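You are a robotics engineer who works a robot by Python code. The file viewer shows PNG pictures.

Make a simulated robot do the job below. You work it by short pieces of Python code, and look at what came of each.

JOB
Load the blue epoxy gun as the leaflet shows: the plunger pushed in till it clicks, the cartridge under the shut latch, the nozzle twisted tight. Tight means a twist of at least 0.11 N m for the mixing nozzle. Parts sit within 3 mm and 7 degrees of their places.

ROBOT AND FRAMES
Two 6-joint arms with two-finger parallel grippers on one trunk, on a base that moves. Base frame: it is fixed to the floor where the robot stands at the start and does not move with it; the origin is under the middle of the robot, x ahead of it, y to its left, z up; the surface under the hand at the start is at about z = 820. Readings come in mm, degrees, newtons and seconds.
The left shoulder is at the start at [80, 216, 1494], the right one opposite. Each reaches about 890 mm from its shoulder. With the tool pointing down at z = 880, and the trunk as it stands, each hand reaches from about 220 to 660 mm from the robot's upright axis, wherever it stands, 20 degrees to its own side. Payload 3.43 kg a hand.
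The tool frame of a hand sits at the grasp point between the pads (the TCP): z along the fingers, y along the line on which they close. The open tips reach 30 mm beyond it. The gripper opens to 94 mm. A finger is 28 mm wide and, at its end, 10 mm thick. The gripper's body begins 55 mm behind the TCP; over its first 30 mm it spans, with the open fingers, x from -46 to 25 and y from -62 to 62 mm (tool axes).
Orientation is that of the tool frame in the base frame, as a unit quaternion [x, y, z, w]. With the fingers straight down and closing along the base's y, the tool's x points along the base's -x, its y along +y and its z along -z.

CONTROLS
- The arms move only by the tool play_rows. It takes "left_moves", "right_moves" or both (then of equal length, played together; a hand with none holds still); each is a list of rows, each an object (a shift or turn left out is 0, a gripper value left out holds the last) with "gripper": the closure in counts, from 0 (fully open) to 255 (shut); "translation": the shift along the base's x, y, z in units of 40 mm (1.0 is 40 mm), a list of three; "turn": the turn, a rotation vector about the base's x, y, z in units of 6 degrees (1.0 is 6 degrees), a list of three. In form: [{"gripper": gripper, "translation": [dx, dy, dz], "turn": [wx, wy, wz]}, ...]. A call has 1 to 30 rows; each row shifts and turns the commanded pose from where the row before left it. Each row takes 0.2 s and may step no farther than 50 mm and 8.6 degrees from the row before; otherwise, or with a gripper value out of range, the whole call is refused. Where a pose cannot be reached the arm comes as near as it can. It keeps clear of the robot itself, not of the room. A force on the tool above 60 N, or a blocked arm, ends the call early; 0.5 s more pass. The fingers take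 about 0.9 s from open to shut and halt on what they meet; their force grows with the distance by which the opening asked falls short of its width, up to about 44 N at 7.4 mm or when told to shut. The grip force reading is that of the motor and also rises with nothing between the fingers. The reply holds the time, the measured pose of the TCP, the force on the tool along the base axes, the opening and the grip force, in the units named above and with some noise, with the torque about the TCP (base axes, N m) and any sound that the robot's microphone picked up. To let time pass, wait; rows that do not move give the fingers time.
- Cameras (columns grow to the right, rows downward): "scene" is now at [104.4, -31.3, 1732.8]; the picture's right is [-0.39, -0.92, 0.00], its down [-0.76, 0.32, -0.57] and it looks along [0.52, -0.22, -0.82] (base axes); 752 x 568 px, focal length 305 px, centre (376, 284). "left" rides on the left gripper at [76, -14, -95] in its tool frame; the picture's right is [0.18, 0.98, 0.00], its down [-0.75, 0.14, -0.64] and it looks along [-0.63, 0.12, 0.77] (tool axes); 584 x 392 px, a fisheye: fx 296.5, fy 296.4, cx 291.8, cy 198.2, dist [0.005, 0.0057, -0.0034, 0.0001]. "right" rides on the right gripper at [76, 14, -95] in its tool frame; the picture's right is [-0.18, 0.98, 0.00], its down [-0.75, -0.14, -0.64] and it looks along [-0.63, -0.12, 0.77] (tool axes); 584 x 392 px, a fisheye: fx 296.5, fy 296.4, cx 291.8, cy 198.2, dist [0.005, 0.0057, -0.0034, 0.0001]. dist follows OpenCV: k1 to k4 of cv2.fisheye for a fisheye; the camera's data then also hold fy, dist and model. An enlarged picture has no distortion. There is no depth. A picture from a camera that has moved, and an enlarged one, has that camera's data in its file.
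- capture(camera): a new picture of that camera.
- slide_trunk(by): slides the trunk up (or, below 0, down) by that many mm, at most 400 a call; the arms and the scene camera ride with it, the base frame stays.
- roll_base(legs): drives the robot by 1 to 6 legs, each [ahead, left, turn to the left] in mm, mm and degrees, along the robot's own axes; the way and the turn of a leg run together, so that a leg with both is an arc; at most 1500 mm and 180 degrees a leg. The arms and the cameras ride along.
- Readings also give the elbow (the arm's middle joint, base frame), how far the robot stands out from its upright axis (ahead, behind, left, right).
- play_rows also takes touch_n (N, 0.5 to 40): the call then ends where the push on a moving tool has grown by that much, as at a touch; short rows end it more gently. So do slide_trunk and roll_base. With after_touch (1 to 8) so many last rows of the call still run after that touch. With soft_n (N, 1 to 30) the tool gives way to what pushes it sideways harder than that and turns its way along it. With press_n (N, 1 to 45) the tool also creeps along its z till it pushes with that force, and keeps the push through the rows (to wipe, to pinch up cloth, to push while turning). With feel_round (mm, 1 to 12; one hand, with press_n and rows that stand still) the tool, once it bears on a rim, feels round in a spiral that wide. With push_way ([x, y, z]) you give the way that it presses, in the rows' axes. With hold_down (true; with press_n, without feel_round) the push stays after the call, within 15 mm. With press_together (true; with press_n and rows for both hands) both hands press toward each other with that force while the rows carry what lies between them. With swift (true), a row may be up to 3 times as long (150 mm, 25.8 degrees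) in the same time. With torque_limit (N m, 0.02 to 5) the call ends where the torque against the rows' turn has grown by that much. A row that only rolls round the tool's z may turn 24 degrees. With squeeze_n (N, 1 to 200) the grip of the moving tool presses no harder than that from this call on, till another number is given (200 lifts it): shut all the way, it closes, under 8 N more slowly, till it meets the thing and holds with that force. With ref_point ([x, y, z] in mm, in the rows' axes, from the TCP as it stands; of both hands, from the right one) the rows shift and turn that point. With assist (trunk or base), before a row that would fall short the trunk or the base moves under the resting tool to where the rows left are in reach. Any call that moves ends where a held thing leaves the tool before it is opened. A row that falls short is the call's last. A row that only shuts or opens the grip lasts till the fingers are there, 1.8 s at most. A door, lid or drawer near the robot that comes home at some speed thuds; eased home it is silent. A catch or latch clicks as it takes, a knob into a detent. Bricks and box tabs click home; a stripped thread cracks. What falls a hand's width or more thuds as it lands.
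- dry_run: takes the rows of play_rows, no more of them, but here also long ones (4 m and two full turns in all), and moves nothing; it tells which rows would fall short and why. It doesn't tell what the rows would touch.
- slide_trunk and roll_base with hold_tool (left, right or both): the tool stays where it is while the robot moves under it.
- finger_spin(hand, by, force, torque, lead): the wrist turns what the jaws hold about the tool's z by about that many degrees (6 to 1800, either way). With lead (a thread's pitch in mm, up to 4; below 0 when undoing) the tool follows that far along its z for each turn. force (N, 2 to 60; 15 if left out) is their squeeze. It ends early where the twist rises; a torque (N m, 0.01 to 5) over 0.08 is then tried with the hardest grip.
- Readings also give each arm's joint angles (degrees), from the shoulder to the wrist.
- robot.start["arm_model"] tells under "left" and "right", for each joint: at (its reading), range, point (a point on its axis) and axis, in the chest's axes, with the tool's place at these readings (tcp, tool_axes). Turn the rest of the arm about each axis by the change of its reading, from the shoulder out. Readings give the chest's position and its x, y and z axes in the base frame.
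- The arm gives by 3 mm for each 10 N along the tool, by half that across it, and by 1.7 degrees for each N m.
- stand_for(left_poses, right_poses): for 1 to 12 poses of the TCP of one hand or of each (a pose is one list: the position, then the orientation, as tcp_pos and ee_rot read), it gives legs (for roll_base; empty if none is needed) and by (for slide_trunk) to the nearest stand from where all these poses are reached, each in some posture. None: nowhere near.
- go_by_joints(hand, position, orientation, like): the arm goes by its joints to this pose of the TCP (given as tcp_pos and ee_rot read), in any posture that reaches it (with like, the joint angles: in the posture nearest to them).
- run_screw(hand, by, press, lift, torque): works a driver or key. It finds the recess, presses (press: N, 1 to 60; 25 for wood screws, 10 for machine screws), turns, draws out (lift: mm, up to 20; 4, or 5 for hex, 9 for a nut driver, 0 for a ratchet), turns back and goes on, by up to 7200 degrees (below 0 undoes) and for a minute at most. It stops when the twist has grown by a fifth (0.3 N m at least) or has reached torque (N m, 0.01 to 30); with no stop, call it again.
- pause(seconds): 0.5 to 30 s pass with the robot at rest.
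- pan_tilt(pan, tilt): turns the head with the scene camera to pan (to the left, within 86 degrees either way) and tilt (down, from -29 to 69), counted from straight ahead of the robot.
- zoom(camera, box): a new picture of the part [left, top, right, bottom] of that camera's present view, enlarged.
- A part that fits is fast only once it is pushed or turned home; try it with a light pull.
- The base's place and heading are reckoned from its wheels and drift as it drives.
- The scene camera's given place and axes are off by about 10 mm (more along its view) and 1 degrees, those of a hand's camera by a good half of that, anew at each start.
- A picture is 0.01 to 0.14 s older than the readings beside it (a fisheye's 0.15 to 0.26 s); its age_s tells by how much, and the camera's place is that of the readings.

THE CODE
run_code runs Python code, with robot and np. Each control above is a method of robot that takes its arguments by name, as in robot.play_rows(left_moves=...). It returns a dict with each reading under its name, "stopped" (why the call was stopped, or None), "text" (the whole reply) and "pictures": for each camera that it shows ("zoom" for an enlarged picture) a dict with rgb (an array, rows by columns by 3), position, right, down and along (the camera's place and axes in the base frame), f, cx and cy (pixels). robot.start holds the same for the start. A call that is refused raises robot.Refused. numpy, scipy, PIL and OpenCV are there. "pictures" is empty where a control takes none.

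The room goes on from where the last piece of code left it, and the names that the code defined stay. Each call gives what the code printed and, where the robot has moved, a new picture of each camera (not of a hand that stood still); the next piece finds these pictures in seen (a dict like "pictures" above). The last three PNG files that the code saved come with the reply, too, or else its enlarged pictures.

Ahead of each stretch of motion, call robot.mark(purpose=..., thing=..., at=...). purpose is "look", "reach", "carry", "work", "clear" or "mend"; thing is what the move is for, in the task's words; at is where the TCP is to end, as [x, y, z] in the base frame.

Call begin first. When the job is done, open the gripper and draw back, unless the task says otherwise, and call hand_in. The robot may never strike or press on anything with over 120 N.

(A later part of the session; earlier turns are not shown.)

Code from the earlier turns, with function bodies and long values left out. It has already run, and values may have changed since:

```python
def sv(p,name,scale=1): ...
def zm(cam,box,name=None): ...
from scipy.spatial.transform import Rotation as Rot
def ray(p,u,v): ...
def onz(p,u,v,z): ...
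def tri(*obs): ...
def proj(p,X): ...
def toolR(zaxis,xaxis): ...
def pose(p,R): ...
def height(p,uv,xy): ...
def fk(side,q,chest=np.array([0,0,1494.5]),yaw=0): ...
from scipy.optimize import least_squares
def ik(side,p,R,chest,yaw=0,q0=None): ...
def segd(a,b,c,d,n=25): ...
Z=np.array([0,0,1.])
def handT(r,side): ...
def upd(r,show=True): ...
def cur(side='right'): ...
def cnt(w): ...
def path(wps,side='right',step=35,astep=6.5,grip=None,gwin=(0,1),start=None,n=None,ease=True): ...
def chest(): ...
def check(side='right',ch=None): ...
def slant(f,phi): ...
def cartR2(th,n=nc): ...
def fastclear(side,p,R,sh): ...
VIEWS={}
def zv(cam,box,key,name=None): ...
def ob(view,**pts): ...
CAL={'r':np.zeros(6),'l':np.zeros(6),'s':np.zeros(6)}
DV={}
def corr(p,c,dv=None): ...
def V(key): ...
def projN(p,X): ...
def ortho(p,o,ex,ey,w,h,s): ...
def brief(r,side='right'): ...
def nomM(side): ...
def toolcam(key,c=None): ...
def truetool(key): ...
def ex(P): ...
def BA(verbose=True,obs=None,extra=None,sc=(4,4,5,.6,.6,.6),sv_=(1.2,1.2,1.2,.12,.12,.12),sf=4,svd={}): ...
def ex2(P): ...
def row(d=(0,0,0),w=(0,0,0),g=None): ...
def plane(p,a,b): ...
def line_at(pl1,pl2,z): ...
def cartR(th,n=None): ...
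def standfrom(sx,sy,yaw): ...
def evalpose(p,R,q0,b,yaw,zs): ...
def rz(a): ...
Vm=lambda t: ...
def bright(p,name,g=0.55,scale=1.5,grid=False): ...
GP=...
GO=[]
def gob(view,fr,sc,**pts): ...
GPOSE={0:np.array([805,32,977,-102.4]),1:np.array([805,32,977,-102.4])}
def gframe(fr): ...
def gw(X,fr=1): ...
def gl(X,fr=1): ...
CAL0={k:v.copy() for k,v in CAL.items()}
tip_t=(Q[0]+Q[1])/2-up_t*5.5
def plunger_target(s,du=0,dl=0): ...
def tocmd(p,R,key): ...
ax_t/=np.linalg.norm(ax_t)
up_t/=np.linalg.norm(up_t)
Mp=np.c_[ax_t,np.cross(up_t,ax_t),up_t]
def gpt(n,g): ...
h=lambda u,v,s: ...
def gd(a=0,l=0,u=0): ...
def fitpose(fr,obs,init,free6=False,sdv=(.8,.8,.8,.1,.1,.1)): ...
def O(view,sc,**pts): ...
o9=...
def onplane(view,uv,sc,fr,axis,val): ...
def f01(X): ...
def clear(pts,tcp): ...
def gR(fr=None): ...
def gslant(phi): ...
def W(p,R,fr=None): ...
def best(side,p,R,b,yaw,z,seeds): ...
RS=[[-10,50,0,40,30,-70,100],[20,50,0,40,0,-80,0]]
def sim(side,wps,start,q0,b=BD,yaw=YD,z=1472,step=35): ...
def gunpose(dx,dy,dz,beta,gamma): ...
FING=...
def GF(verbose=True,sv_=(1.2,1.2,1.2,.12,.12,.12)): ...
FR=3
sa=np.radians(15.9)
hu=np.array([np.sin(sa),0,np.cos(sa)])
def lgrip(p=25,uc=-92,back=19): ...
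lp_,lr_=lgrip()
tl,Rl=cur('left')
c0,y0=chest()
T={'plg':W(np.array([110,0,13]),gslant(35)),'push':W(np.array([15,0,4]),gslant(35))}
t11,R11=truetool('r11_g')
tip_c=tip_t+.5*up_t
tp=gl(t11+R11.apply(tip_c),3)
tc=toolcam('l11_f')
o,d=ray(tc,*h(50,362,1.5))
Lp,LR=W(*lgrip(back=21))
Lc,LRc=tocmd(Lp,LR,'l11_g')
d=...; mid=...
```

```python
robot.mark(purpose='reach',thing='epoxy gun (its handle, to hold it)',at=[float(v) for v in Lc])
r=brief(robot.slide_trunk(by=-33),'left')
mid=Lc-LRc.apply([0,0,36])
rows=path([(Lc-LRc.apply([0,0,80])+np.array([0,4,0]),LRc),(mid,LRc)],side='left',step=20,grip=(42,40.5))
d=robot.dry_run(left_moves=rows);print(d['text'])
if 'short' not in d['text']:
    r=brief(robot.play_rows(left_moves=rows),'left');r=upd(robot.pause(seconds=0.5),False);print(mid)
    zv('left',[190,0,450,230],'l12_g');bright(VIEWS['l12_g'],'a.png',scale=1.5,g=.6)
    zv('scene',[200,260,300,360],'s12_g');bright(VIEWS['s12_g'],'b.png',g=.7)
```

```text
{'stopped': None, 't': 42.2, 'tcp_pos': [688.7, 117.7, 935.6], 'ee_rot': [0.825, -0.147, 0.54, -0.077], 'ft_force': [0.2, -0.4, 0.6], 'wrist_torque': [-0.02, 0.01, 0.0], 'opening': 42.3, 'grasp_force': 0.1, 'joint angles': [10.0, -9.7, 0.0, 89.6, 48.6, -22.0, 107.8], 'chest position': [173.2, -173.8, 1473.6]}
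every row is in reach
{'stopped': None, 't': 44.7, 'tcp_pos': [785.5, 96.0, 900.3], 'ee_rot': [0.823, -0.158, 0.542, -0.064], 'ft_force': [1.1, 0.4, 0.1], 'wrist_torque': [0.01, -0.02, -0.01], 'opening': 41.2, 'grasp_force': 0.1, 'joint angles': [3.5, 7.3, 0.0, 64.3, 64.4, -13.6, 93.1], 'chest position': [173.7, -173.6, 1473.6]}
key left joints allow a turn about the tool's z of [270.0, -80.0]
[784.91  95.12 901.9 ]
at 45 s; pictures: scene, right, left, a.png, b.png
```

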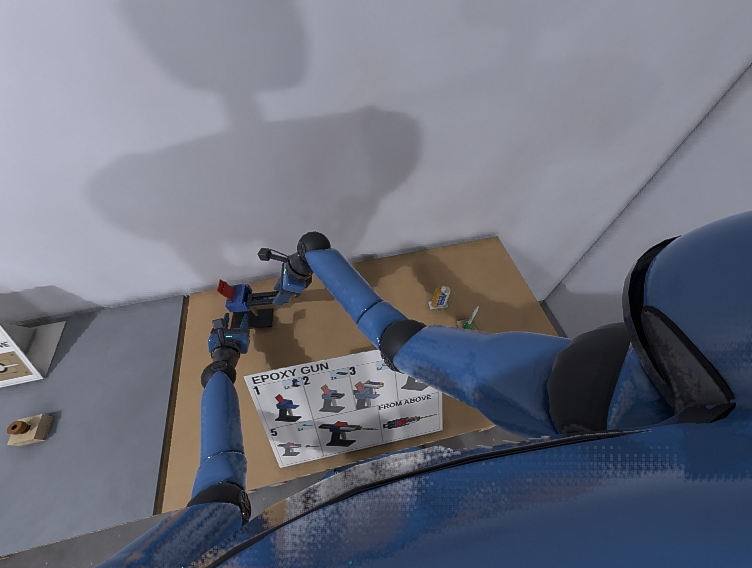

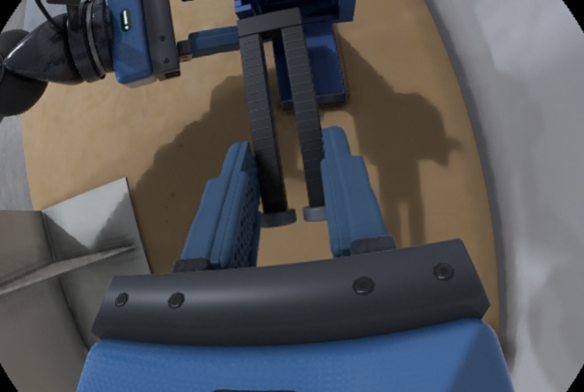

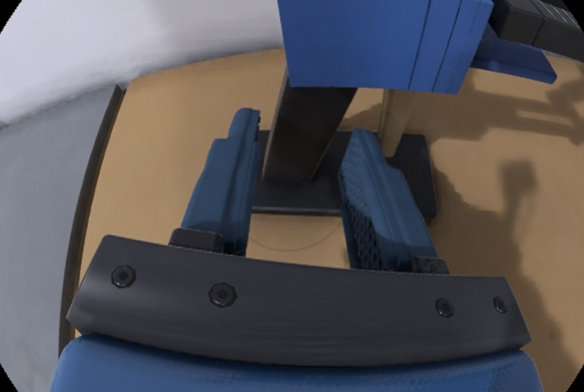

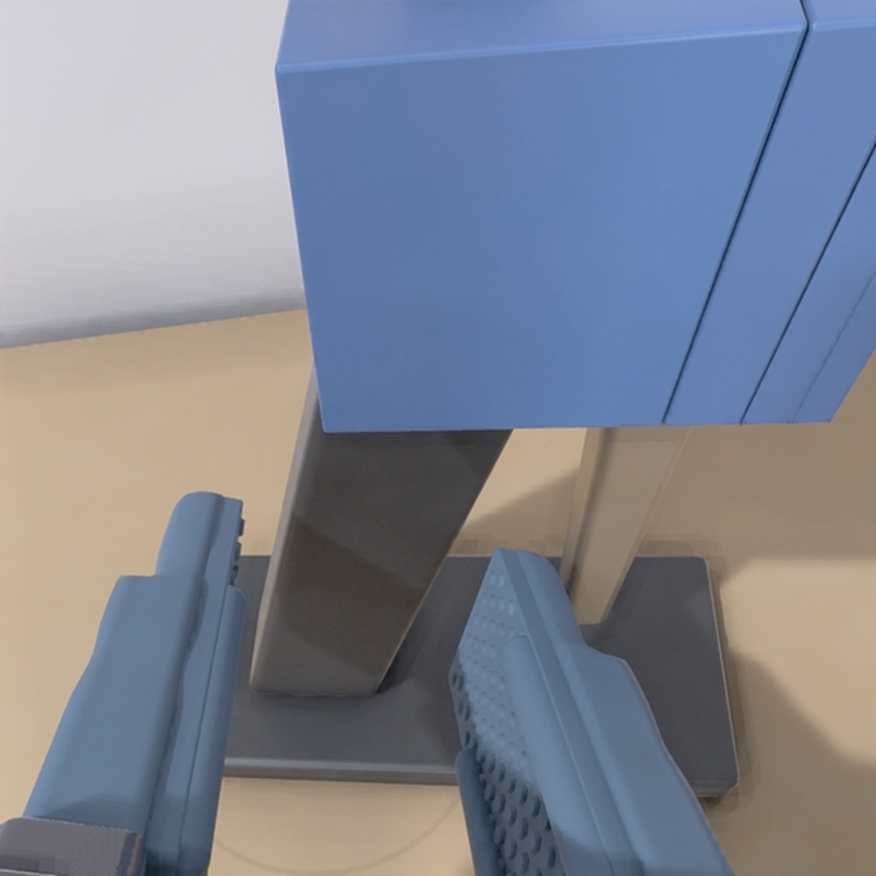

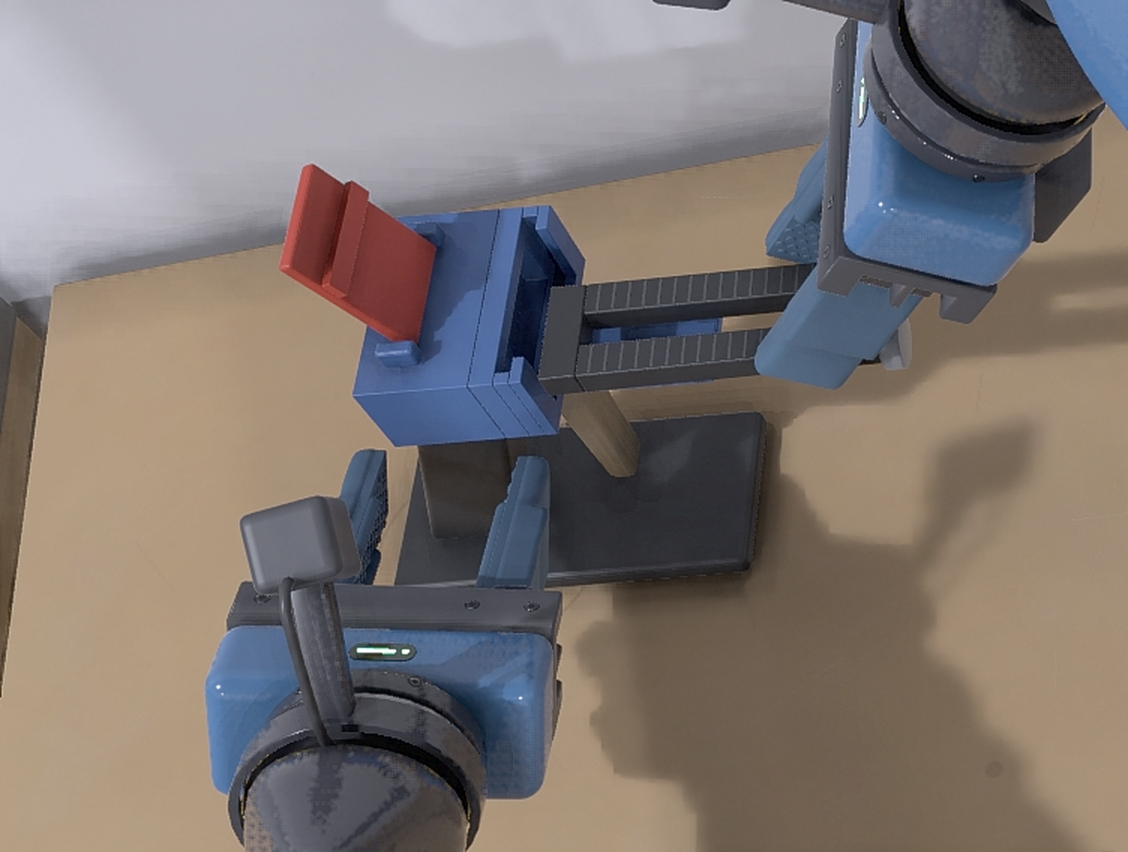

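```python
gob('l12_g',3,1.5,t4n=(276,70),t3n=(808,25),b4n=(323,432),b3n=(665,423),b2n=(742,423),b0n=(831,422),Bff=(709,558),Bfn=(738,783))
gob('s12_g',3,1.5,t4n=(353,397),t3n=(467,388),t0n=(521,383),t0f=(552,206),t3f=(498,210),b4n=(396,446),b0n=(557,433),Lan=(280,267),Laf=(307,165),Bff=(765,412),Bfn=(752,562))
GF()
t12,R12=truetool('l12_g')
for q in [(513,430),(445,555),(378,692),(251,688),(262,630)]:
    X=gw(onplane('l12_g',q,1.5,3,1,-12),3);print(q,gl(X,3),R12.inv().apply(X-t12))
for q in [(600,430),(580,620)]:
    X=gw(onplane('l12_g',q,1.5,3,1,-5),3);print('trig',q,gl(X,3),R12.inv().apply(X-t12))
Lp,LR=W(*lgrip(back=21));print(R12.inv().apply(Lp-t12),np.degrees((R12.inv()*LR).as_rotvec()))
```

```text
cost 135.3 {'W': 34.5, 'H': 34.2, 't1': 3.5, 't2': 8.6, 't3': 16.5, 't4': 53.2, 'wl': 25.1, 'ws': 30.5, 'hu': 28.8, 'sw': 19.6, 'hs': 30.3, 'sl': 51.1, 'wp': 23.4, 'hp': 5.6, 'bw': 31.4, 'bf': 30.8, 'br': 97.3, 'hb': 143.2, 'la': 55.0, 'lu': 53.4, 'lw': 19.4, 'hq': 27.1, 'wc': 18.4, 'hc': 21.7}
{0: array([ 818.35,   34.76,  970.66, -101.49]), 1: array([ 821.28,   27.2 ,  970.78, -101.92]), 2: array([ 824.09,   35.01,  970.81, -101.59]), 3: array([ 825.42,   35.27,  971.02, -101.53])}
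{'r': array([ 2.86,  0.26, -0.62,  0.74, -0.76, -0.25]), 'l': array([-5.63,  0.63, 11.17, -1.14,  0.36, -0.29]), 's': array([-6.13,  5.97, 12.67, -0.78, -0.53, -0.06])}
l0_g [-0.13  0.    0.03  0.03  0.   -0.  ] 0.9
l11_g [-0.59 -0.2  -0.37 -0.06  0.08 -0.  ] 1.7
l12_g [-0.35 -0.53 -0.53  0.04  0.   -0.  ] 1.6
l3_g [ 0.13 -0.    0.59  0.   -0.02  0.  ] 1.0
l7_g [ 0.19  0.26 -0.35 -0.03 -0.01  0.02] 1.9
r11_g [ 0.13  0.17  0.26  0.1  -0.08 -0.03] 1.6
r7_g [ 0.55  0.21 -0.   -0.04 -0.04  0.08] 1.7
r8_g [-0.18  0.09  0.35  0.04  0.14 -0.04] 2.2
r9_g [-0.15  0.28  0.1   0.01  0.05 -0.04] 1.2
s11_g [ 0.46  0.34 -0.14  0.04 -0.01  0.04] 1.6
s12_g [ 0.35  0.22 -0.04  0.08 -0.02 -0.01] 1.6
s7_g [-0.05 -0.18 -0.06 -0.02 -0.   -0.02] 1.5
s8_g [-0.5  -0.38  0.22 -0.01 -0.02 -0.04] 1.6
s9_g [ 0.15 -0.28 -0.08 -0.05 -0.08  0.  ] 1.4
fing [[1.0, -1.0], [2.0, 3.0], [1.0, 2.0], [1.0, 0.0], [-1.0, 2.0], [-2.0, -1.0], [2.0, -2.0], [-3.0, 0.0], [3.0, -1.0], [3.0, -0.0], [-2.0, -2.0], [-3.0, 0.0]]
(513, 430) [-29.52 -12.   -56.07] [33.02 16.58 28.25]
(445, 555) [-38.48 -12.   -85.13] [ 5.43 16.05 41.04]
(378, 692) [ -53.18  -12.   -138.76] [-45.02  16.84  64.43]
(251, 688) [ -85.21  -12.   -138.16] [-52.54 -14.09  68.  ]
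(262, 630) [ -77.37  -12.   -111.12] [-27.   -14.08  56.15]
trig (600, 430) [-15.29  -5.   -63.13] [33.38 32.23 35.76]
trig (580, 620) [  -8.51   -5.   -116.5 ] [-11.44  53.58  56.49]
[ 0.28  1.65 35.71] [-0.22 -0.12 -0.17]
at 45 s; pictures: none, as the robot has not moved
```

```python
def gd(a=0,l=0,u=0): return gframe(FR)[1]@np.array([a,l,u],float)
def plunger_target(s,uu=-16.6,dl=0):
    o,M=gframe(FR);R=Rot.from_matrix(M@Mp.T);return gw([s,dl,uu],FR)-R.apply(tip_c),R
Lc,LRc=tocmd(Lp-LR.apply([0,.35,0]),LR,'l12_g')
lrows=path([(Lc,LRc)],side='left',step=9);lrows+=[row(g=255)]
p,R=tocmd(*plunger_target(5),'r11_g');print(p,cur()[0],Lc)
rr_=path([(p,R)],n=len(lrows)-1)+[row()]
print(robot.dry_run(left_moves=lrows,right_moves=rr_)['text'])
r=brief(robot.play_rows(left_moves=lrows,right_moves=rr_),'left');r=brief(robot.pause(seconds=0.6));print(r['left_opening'],r['left_grasp_force'],r['left_wrist_torque'],r['left_tcp_pos'],r['left_ee_rot'])
zv('right',[170,0,370,140],'r13_g');bright(VIEWS['r13_g'],'a.png',scale=2)
zv('scene',[210,270,290,345],'s13_g');bright(VIEWS['s13_g'],'b.png',g=.7)
zv('left',[380,0,584,130],'l13_g');bright(VIEWS['l13_g'],'c.png',scale=1.5,g=.6)
```

```text
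[803.94 -66.06 983.68] [789.7 -65.8 995.5] [817.95  92.37 885.87]
every row is in reach
{'stopped': None, 't': 47.5, 'tcp_pos': [817.5, 93.9, 886.3], 'ee_rot': [0.824, -0.155, 0.542, -0.061], 'ft_force': [0.3, -0.2, -0.9], 'wrist_torque': [0.03, 0.03, -0.02], 'opening': 34.1, 'grasp_force': 44.3, 'joint angles': [2.5, 15.0, 0.0, 50.9, 88.4, -11.5, 69.3], 'chest position': [173.7, -173.6, 1473.6]}
key left joints allow a turn about the tool's z of [250.0, -100.0]
key right joints allow a turn about the tool's z of [50.0, -290.0]
{'stopped': None, 't': 48.1, 'tcp_pos': [802.2, -66.7, 982.7], 'ee_rot': [0.738, 0.603, 0.233, -0.19], 'ft_force': [0.2, -0.3, -0.3], 'wrist_torque': [-0.01, -0.01, 0.0], 'opening': 34.6, 'grasp_force': 43.6, 'joint angles': [-15.8, 32.4, 0.0, 57.5, 30.5, -71.6, 118.0], 'chest position': [174.3, -174.2, 1474.8]}
key left_mean force [-0.46, -0.02, 0.1]
key right_mean force [-0.31, -0.17, -0.1]
34.1 43.5 [0.07, 0.01, 0.0] [817.5, 93.9, 886.3] [0.824, -0.155, 0.542, -0.061]
at 48 s; pictures: scene, right, left, a.png, b.png, c.png
```

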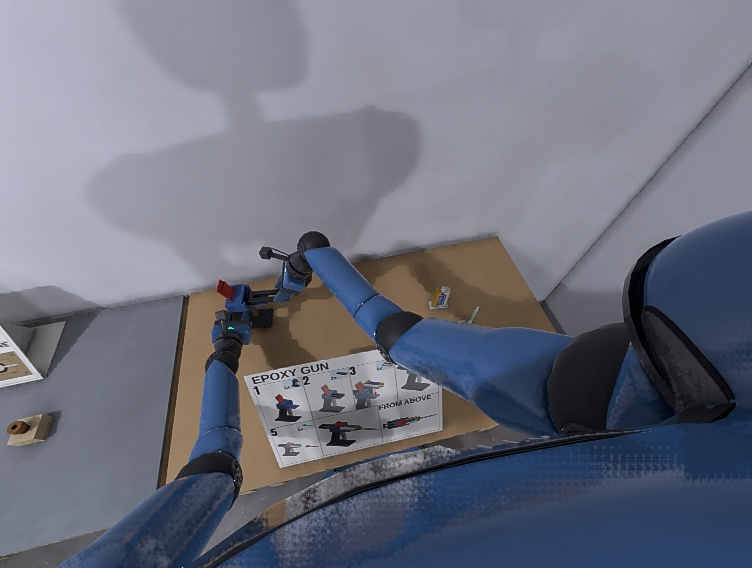

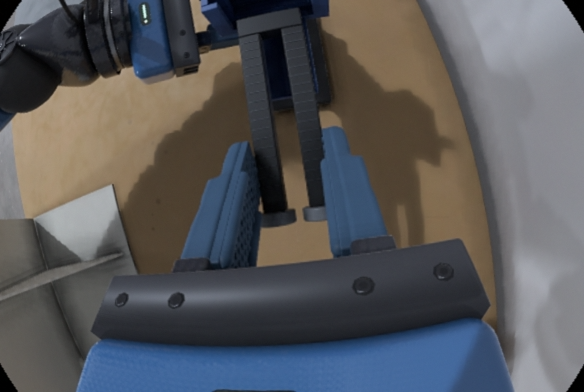

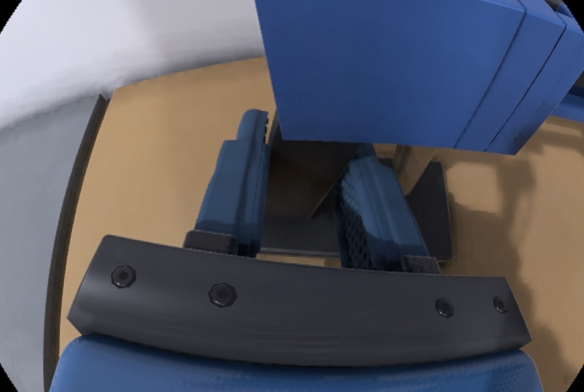

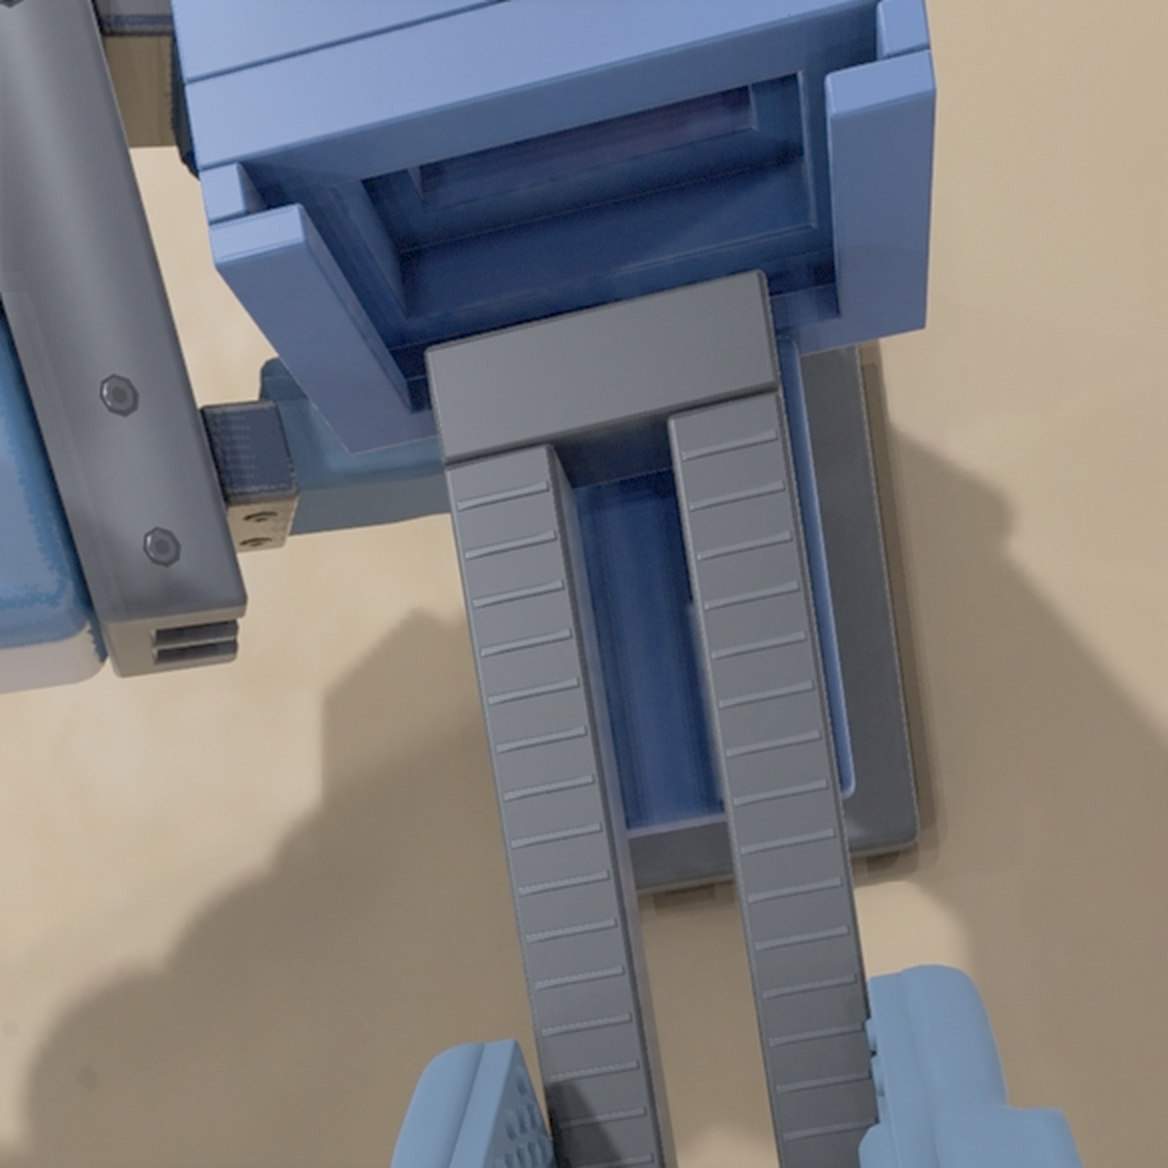

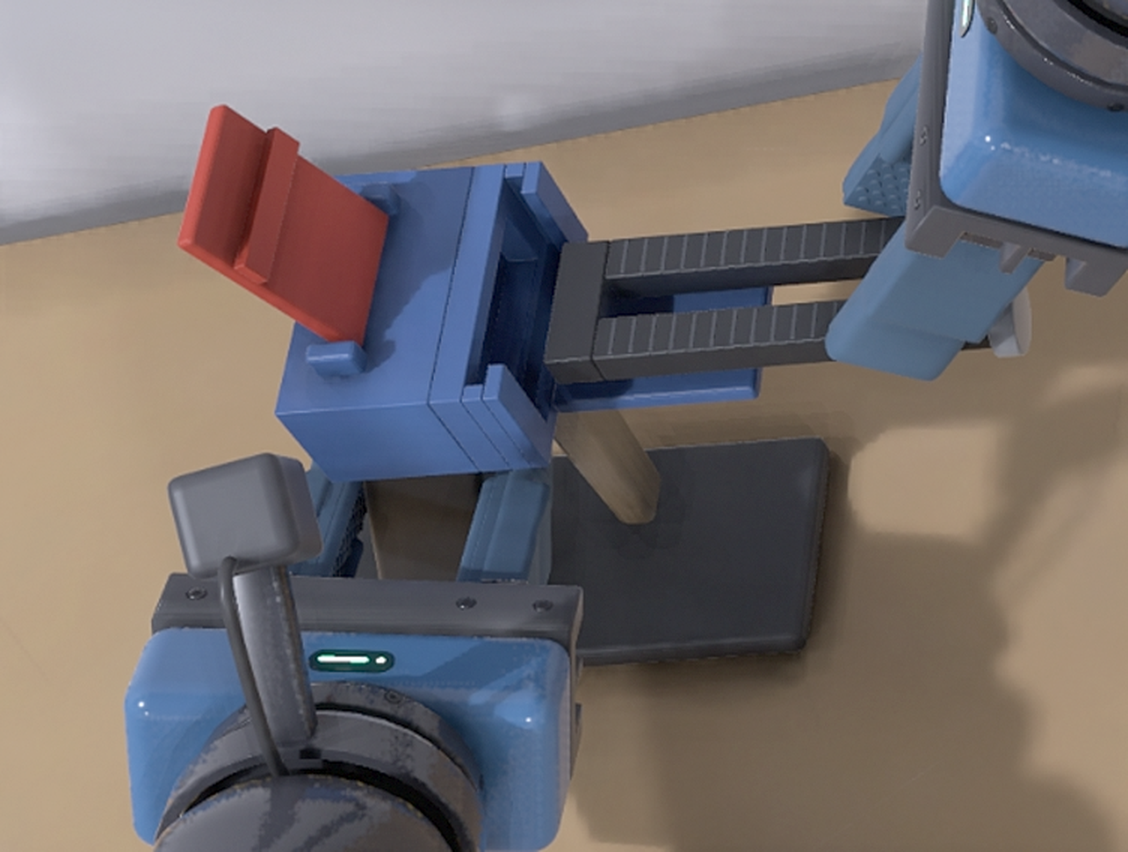

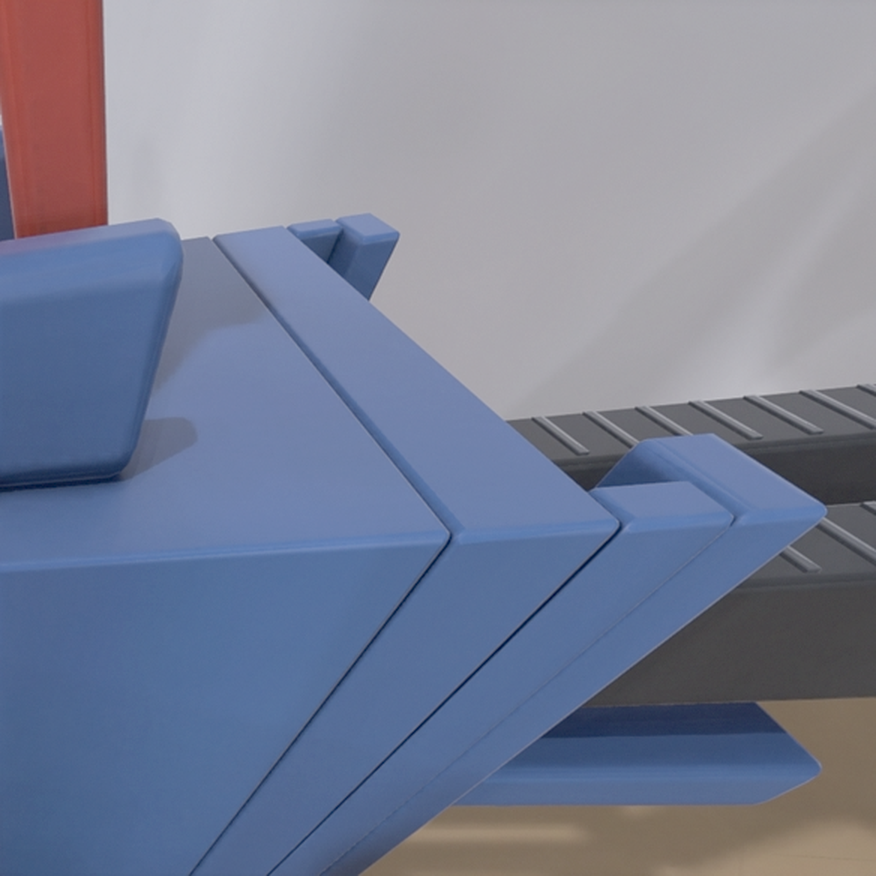

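```python
o13=O('r13_g',2,t3n=(185,82),t2n=(199,172),t1n=(209,227),t0n=(217,262),t0f=(936,88),t1f=(931,49),l0n=(304,241),l0f=(832,112),l1n=(299,203),l1f=(829,74),b0n=(351,453),b0f=(925,328),u0n=(413,412),u0f=(839,315),ptn=(332,187),ptf=(801,72),pbn=(407,318),pbf=(815,225),prn=(402,252),cbn=(424,200),cbf=(754,128),s0f=(797,340),s1f=(855,795))\
 +O('s13_g',1.5,t4n=(275,413),t3n=(429,403),t0n=(499,398),t0f=(541,162),t3f=(473,168),b4n=(333,481),b0n=(551,466),Lan=(179,239),Laf=(216,104),Bff=(827,438),Bfn=(808,641))\
 +O('l13_g',1.5,t3n=(450,535),t2n=(619,523),t1n=(735,517),t0n=(827,511),l0n=(713,434),t3f=(212,237),t2f=(286,226),t0f=(371,213),l0f=(400,233),s1n=(822,765))
fitpose(4,o13,GPOSE[3]);FR=4;print('moved',gl(GPOSE[4][:3],3))
t13,R13=truetool('r13_g');tp=gl(t13+R13.apply(tip_c),4);print('tip',tp,gframe(4)[1].T@R13.apply(ax_t),gframe(4)[1].T@R13.apply(up_t))
for q in [(740,589),(874,578),(605,706),(874,696)]: print(q,onplane('l13_g',q,1.5,4,1,-17.2+tp[1]))
for q in [(510,421),(870,384)]: print(q,onplane('l13_g',q,1.5,4,1,17.2+tp[1]))
print('shelf',onplane('l13_g',(560,770),1.5,4,1,-19.6))
for a_,b_ in (((426,350),(543,363)),((763,270),(564,243))):
    X,e=tri((V('r13_g'),*h(*a_,2)),(V('s13_g'),*h(*b_,1.5)));print(gl(X,4),e)
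```

```text
pose [ 825.99   36.73  970.97 -102.17] cost 59.4 {'l13': array([-0.96, -0.84, -0.36,  0.11,  0.05,  0.08]), 'r13': array([ 0.71,  0.59,  0.53,  0.01,  0.03, -0.07]), 's13': array([ 0.25,  0.24, -0.11,  0.1 , -0.04, -0.04])}
[('r13_g', 't3n', 1.2), ('r13_g', 't2n', 1.4), ('r13_g', 't1n', 1.2), ('r13_g', 't0n', 1.4), ('r13_g', 't0f', 0.8), ('r13_g', 't1f', 0.5), ('r13_g', 'l0n', 1.3), ('r13_g', 'l0f', 1.3), ('r13_g', 'l1n', 1.0), ('r13_g', 'l1f', 1.4), ('r13_g', 'b0n', 0.2), ('r13_g', 'b0f', 0.6), ('r13_g', 'u0n', 1.6), ('r13_g', 'u0f', 1.6), ('r13_g', 'ptn', 1.2), ('r13_g', 'ptf', 1.6), ('r13_g', 'pbn', 1.8), ('r13_g', 'pbf', 1.3), ('r13_g', 'prn', 2.5), ('r13_g', 'cbn', 2.9), ('r13_g', 'cbf', 1.5), ('r13_g', 's0f', 3.1), ('r13_g', 's1f', 1.0), ('s13_g', 't4n', 0.6), ('s13_g', 't3n', 0.2), ('s13_g', 't0n', 0.7), ('s13_g', 't0f', 0.4), ('s13_g', 't3f', 2.0), ('s13_g', 'b4n', 0.3), ('s13_g', 'b0n', 2.0), ('s13_g', 'Lan', 4.2), ('s13_g', 'Laf', 1.9), ('s13_g', 'Bff', 1.5), ('s13_g', 'Bfn', 5.0), ('l13_g', 't3n', 1.3), ('l13_g', 't2n', 1.7), ('l13_g', 't1n', 2.8), ('l13_g', 't0n', 1.8), ('l13_g', 'l0n', 3.8), ('l13_g', 't3f', 0.3), ('l13_g', 't2f', 0.4), ('l13_g', 't0f', 0.4), ('l13_g', 'l0f', 0.5), ('l13_g', 's1n', 9.9)]
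moved [-1.55  0.26 -0.05]
tip [  5.28  -0.35 -16.25] [ 1.    0.01 -0.  ] [ 0. -0.  1.]
(740, 589) [ 21.46 -17.55 -12.31]
(874, 578) [ 29.95 -17.55 -12.03]
(605, 706) [ 23.14 -17.55 -22.51]
(874, 696) [ 44.77 -17.55 -22.23]
(510, 421) [ 18.    16.85 -11.91]
(870, 384) [ 50.46  16.85 -11.72]
shelf [ 24.67 -19.6  -28.66]
[  4.27 -18.08 -12.01] [0.2, 0.2]
[  4.18  17.2  -11.8 ] [0.1, 0.1]
at 48 s; pictures: none, as the robot has not moved
```

```python
print((gframe(4)[1].T@R13.apply(ax_t))*100)
robot.mark(purpose='work',thing='plunger',at=[float(v) for v in cur()[0]+gd(-66,0,1)])
rows=[row(gd(-4,-.35,.5),(0,0,-.3)),row(gd(-5,-.3,.4),(0,0,-.3)),row(gd(-5)),row(gd(-3)),row(gd(-2))]+[row(gd(-1.2))]*6+[row(gd(-2))]*2
r=brief(robot.play_rows(right_moves=rows,touch_n=6))
r=brief(robot.pause(seconds=0.5))
def gf(r,s='right'):return gframe(FR)[1].T@np.array(r.get(s+'_mean force',r[s+'_ft_force']))
print(gf(r),gf(r,'left'),gframe(FR)[1].T@(cur()[0]-VIEWS['r13_g']['hand'][0]))
zv('right',[180,0,360,130],'r14_g');bright(VIEWS['r14_g'],'a.png',scale=1.5)
zv('left',[380,0,584,130],'l14_g');bright(VIEWS['l14_g'],'c.png',scale=1.5,g=.6)
```

```text
[99.99  1.25 -0.03]
{'stopped': None, 't': 51.7, 'tcp_pos': [808.0, -34.9, 983.0], 'ee_rot': [0.745, 0.596, 0.234, -0.188], 'ft_force': [0.0, 0.1, -0.4], 'wrist_torque': [-0.02, -0.01, 0.01], 'opening': 34.6, 'grasp_force': 44.2, 'joint angles': [-18.6, 35.8, 0.0, 51.8, 29.7, -67.9, 120.4], 'chest position': [174.6, -174.1, 1474.8]}
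key right joints allow a turn about the tool's z of [50.0, -290.0]
{'stopped': None, 't': 52.2, 'tcp_pos': [808.0, -34.9, 982.9], 'ee_rot': [0.745, 0.596, 0.234, -0.188], 'ft_force': [-0.2, -0.7, -1.0], 'wrist_torque': [0.0, 0.03, 0.01], 'opening': 34.6, 'grasp_force': 44.0, 'joint angles': [-18.6, 35.9, 0.0, 51.8, 29.7, -67.9, 120.4], 'chest position': [174.6, -174.1, 1474.8]}
key left_mean force [0.0, -0.22, 0.07]
key right_mean force [0.22, -0.35, -0.38]
[ 0.3   0.29 -0.38] [0.22 0.05 0.07] [-32.31  -1.04   0.2 ]
at 52 s; pictures: scene, right, a.png, c.png
```

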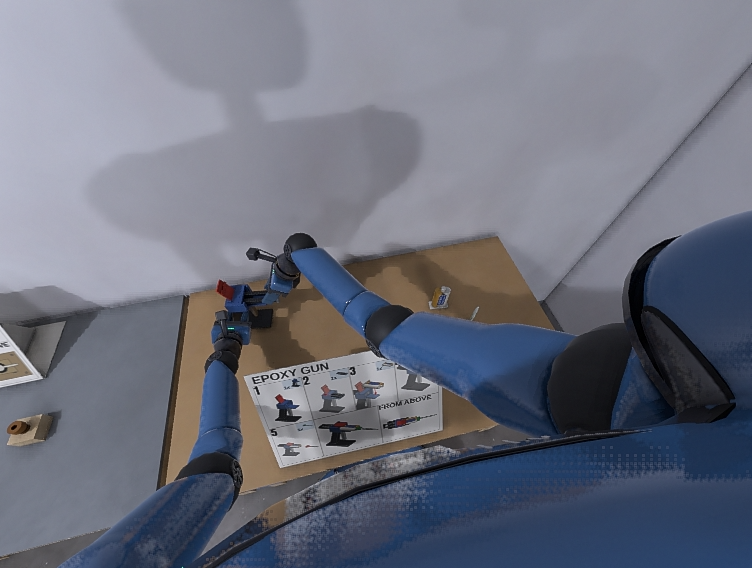

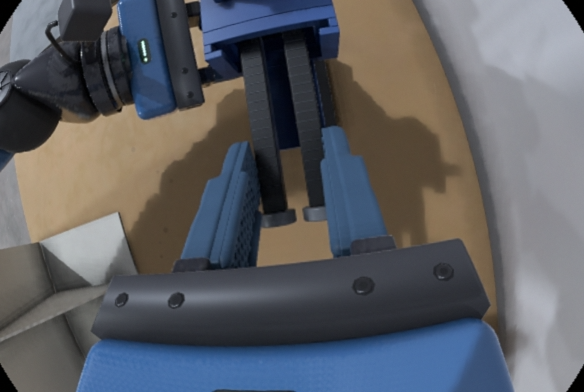

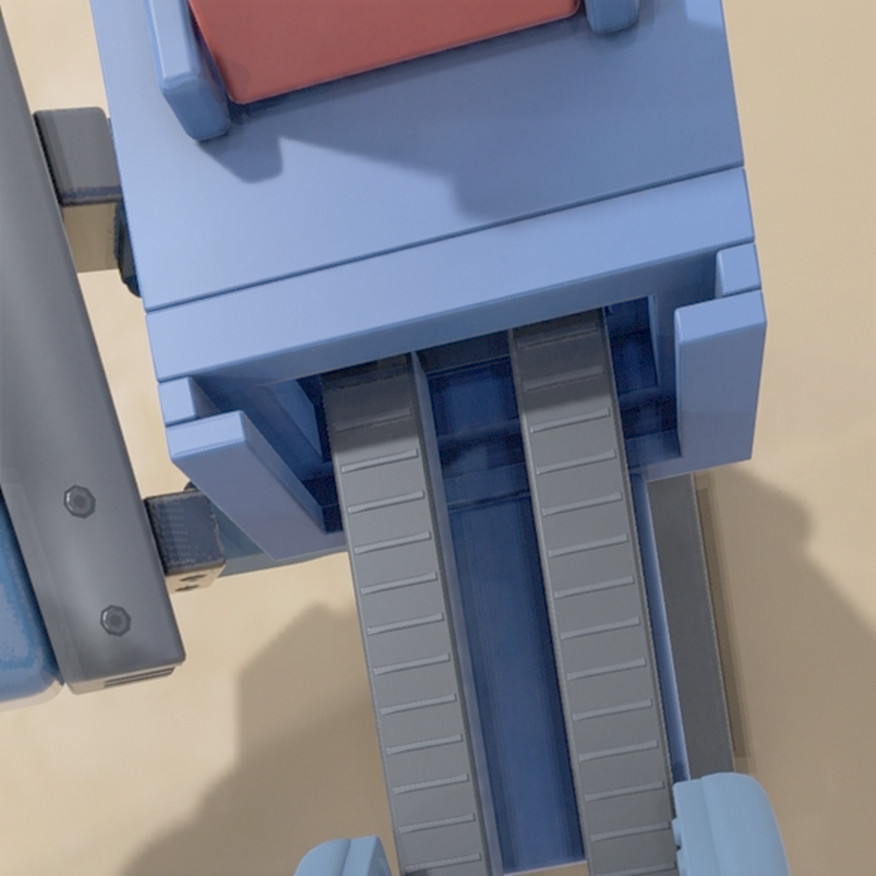

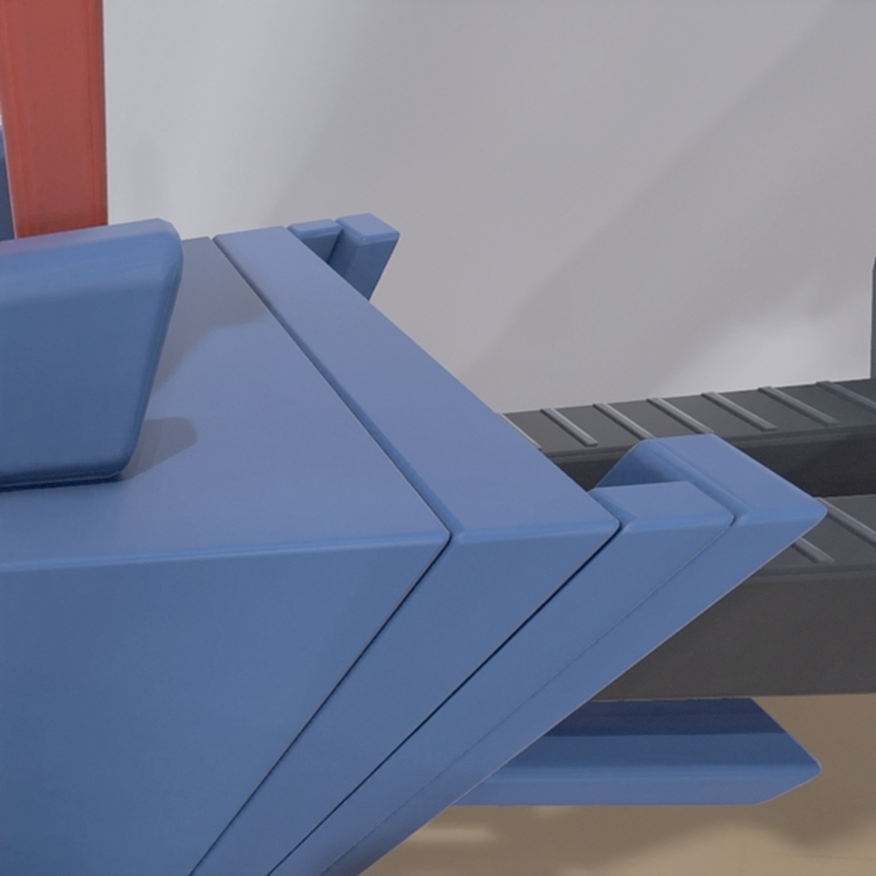

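```python
rows=[row(gd(-4))]+[row(gd(-5))]*6+[row(gd(-3))]
print(robot.dry_run(right_moves=rows)['text'])
r=brief(robot.play_rows(right_moves=rows,touch_n=8))
r=brief(robot.pause(seconds=0.5))
print(gf(r),gf(r,'left'),gframe(FR)[1].T@(cur()[0]-VIEWS['r13_g']['hand'][0]))
zv('right',[170,20,400,240],'r15_g');bright(VIEWS['r15_g'],'a.png',scale=1.5)
zv('scene',[210,270,290,345],'s15_g');bright(VIEWS['s15_g'],'b.png',g=.7)
```

```text
every row is in reach
{'stopped': None, 't': 54.3, 'tcp_pos': [815.4, 0.1, 985.9], 'ee_rot': [0.744, 0.597, 0.233, -0.188], 'ft_force': [-0.4, -0.8, -0.9], 'wrist_torque': [-0.05, -0.04, -0.03], 'opening': 34.6, 'grasp_force': 44.2, 'joint angles': [-21.5, 42.1, 0.0, 40.5, 29.8, -62.0, 120.5], 'chest position': [174.7, -174.0, 1474.8]}
key right joints allow a turn about the tool's z of [50.0, -290.0]
{'stopped': None, 't': 54.8, 'tcp_pos': [815.4, 0.2, 986.0], 'ee_rot': [0.744, 0.597, 0.233, -0.188], 'ft_force': [-0.1, -0.3, -1.0], 'wrist_torque': [-0.03, -0.02, 0.0], 'opening': 34.6, 'grasp_force': 44.0, 'joint angles': [-21.5, 42.1, 0.0, 40.5, 29.8, -62.0, 120.5], 'chest position': [174.7, -174.0, 1474.8]}
key left_mean force [-0.65, 0.45, 0.12]
key right_mean force [0.36, -0.63, -1.11]
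[ 0.54  0.48 -1.11] [-0.3  -0.73  0.12] [-68.18  -1.2    3.3 ]
at 55 s; pictures: scene, right, a.png, b.png
```

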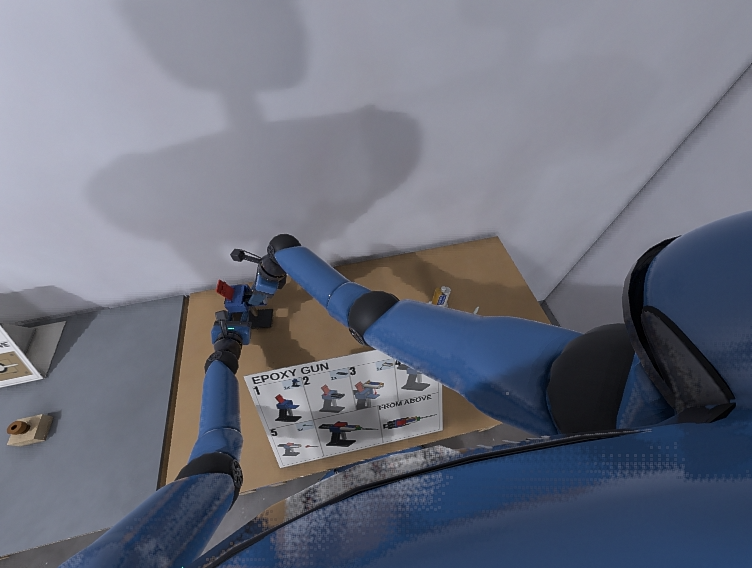

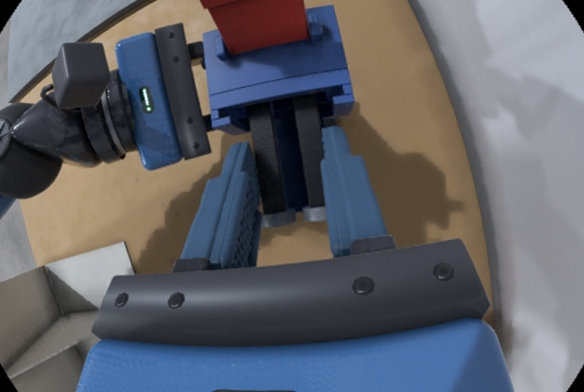

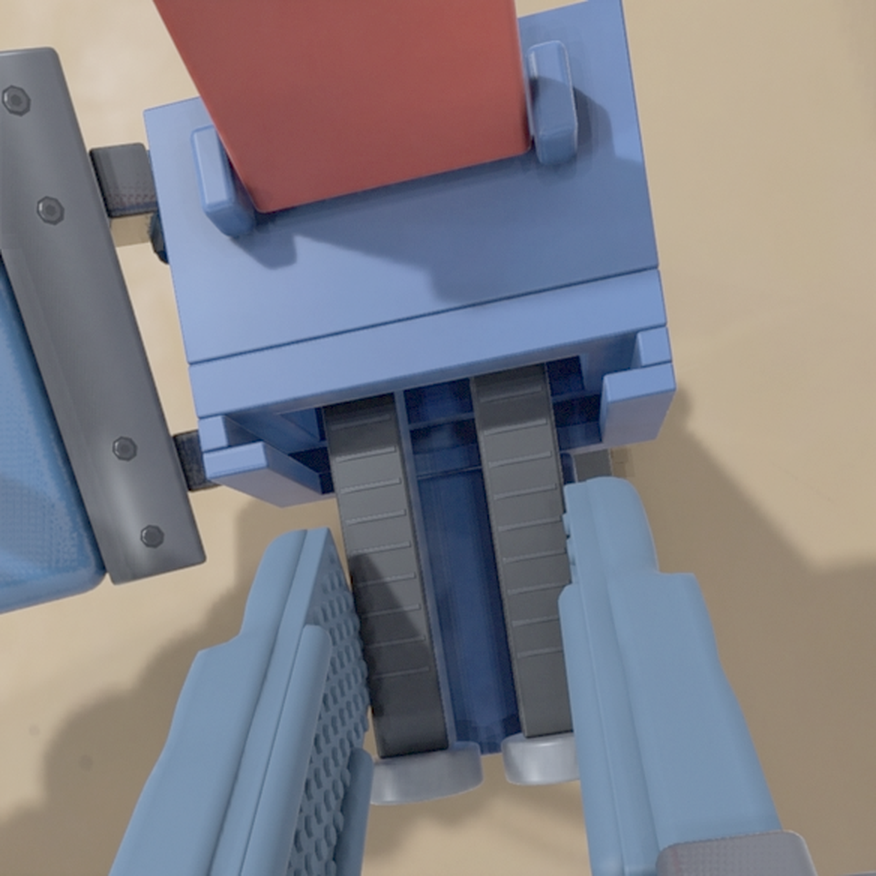

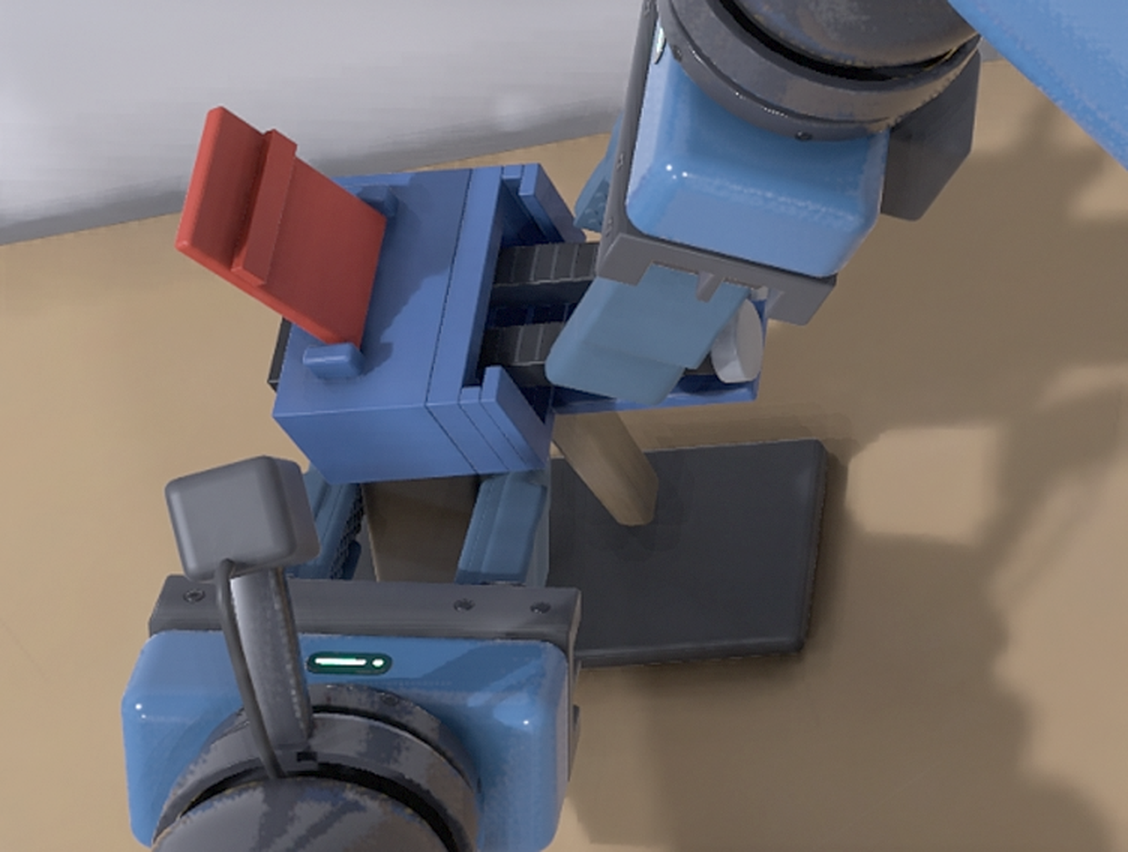

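```python
robot.mark(purpose='reach',thing='plunger (its discs)',at=[float(v) for v in cur()[0]+gd(50,0,-7.2)])
rows=[row(g=cnt(53)),row(gd(8)),row(gd(16)),row(gd(16,0,-3)),row(gd(10,0,-4.2)),row(g=cnt(12))]
r=brief(robot.play_rows(right_moves=rows))
robot.mark(purpose='work',thing='plunger',at=[float(v) for v in cur()[0]+gd(-71,0,0)])
rows=[row(gd(-5))]*11+[row(gd(-3))]
print(robot.dry_run(right_moves=rows+[row(gd(-2))]*12)['text'])
r=brief(robot.play_rows(right_moves=rows,touch_n=6))
r=brief(robot.pause(seconds=0.5))
print(gf(r),gf(r,'left'),gframe(FR)[1].T@(cur()[0]-VIEWS['r15_g']['hand'][0]))
zv('right',[190,30,380,220],'r16_g');bright(VIEWS['r16_g'],'a.png',scale=1.5)
zv('scene',[205,270,285,345],'s16_g');bright(VIEWS['s16_g'],'b.png',g=.7)
zv('left',[380,0,584,130],'l16_g');bright(VIEWS['l16_g'],'c.png',scale=1.5,g=.6)
```

```text
{'stopped': None, 't': 57.5, 'tcp_pos': [805.2, -48.1, 977.9], 'ee_rot': [0.744, 0.597, 0.233, -0.188], 'ft_force': [-0.9, 0.7, 0.1], 'wrist_torque': [0.02, 0.03, 0.01], 'opening': 12.7, 'grasp_force': 0.0, 'joint angles': [-17.5, 34.3, 0.0, 53.5, 29.9, -68.5, 119.5], 'chest position': [174.6, -174.0, 1474.8]}
key right joints allow a turn about the tool's z of [50.0, -290.0]
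every row is in reach
{'stopped': None, 't': 60.4, 'tcp_pos': [819.8, 8.8, 976.5], 'ee_rot': [0.744, 0.597, 0.233, -0.188], 'ft_force': [0.7, -0.5, 0.7], 'wrist_torque': [-0.02, 0.0, 0.01], 'opening': 12.7, 'grasp_force': 0.0, 'joint angles': [-22.1, 45.0, 0.0, 34.2, 30.7, -58.8, 119.0], 'chest position': [173.2, -172.6, 1471.3]}
key right joints allow a turn about the tool's z of [50.0, -290.0]
{'stopped': None, 't': 60.9, 'tcp_pos': [819.7, 8.7, 976.3], 'ee_rot': [0.744, 0.597, 0.233, -0.188], 'ft_force': [-0.5, -0.2, -0.2], 'wrist_torque': [-0.01, -0.01, 0.0], 'opening': 12.7, 'grasp_force': 0.1, 'joint angles': [-22.1, 44.9, 0.0, 34.2, 30.7, -58.8, 119.0], 'chest position': [173.2, -172.6, 1471.3]}
key left_mean force [0.46, -0.15, 0.2]
key right_mean force [-0.1, 0.01, 0.11]
[ 0.01 -0.1   0.11] [0.05 0.48 0.2 ] [-9.22  2.41 -9.7 ]
at 61 s; pictures: scene, right, a.png, b.png, c.png
```

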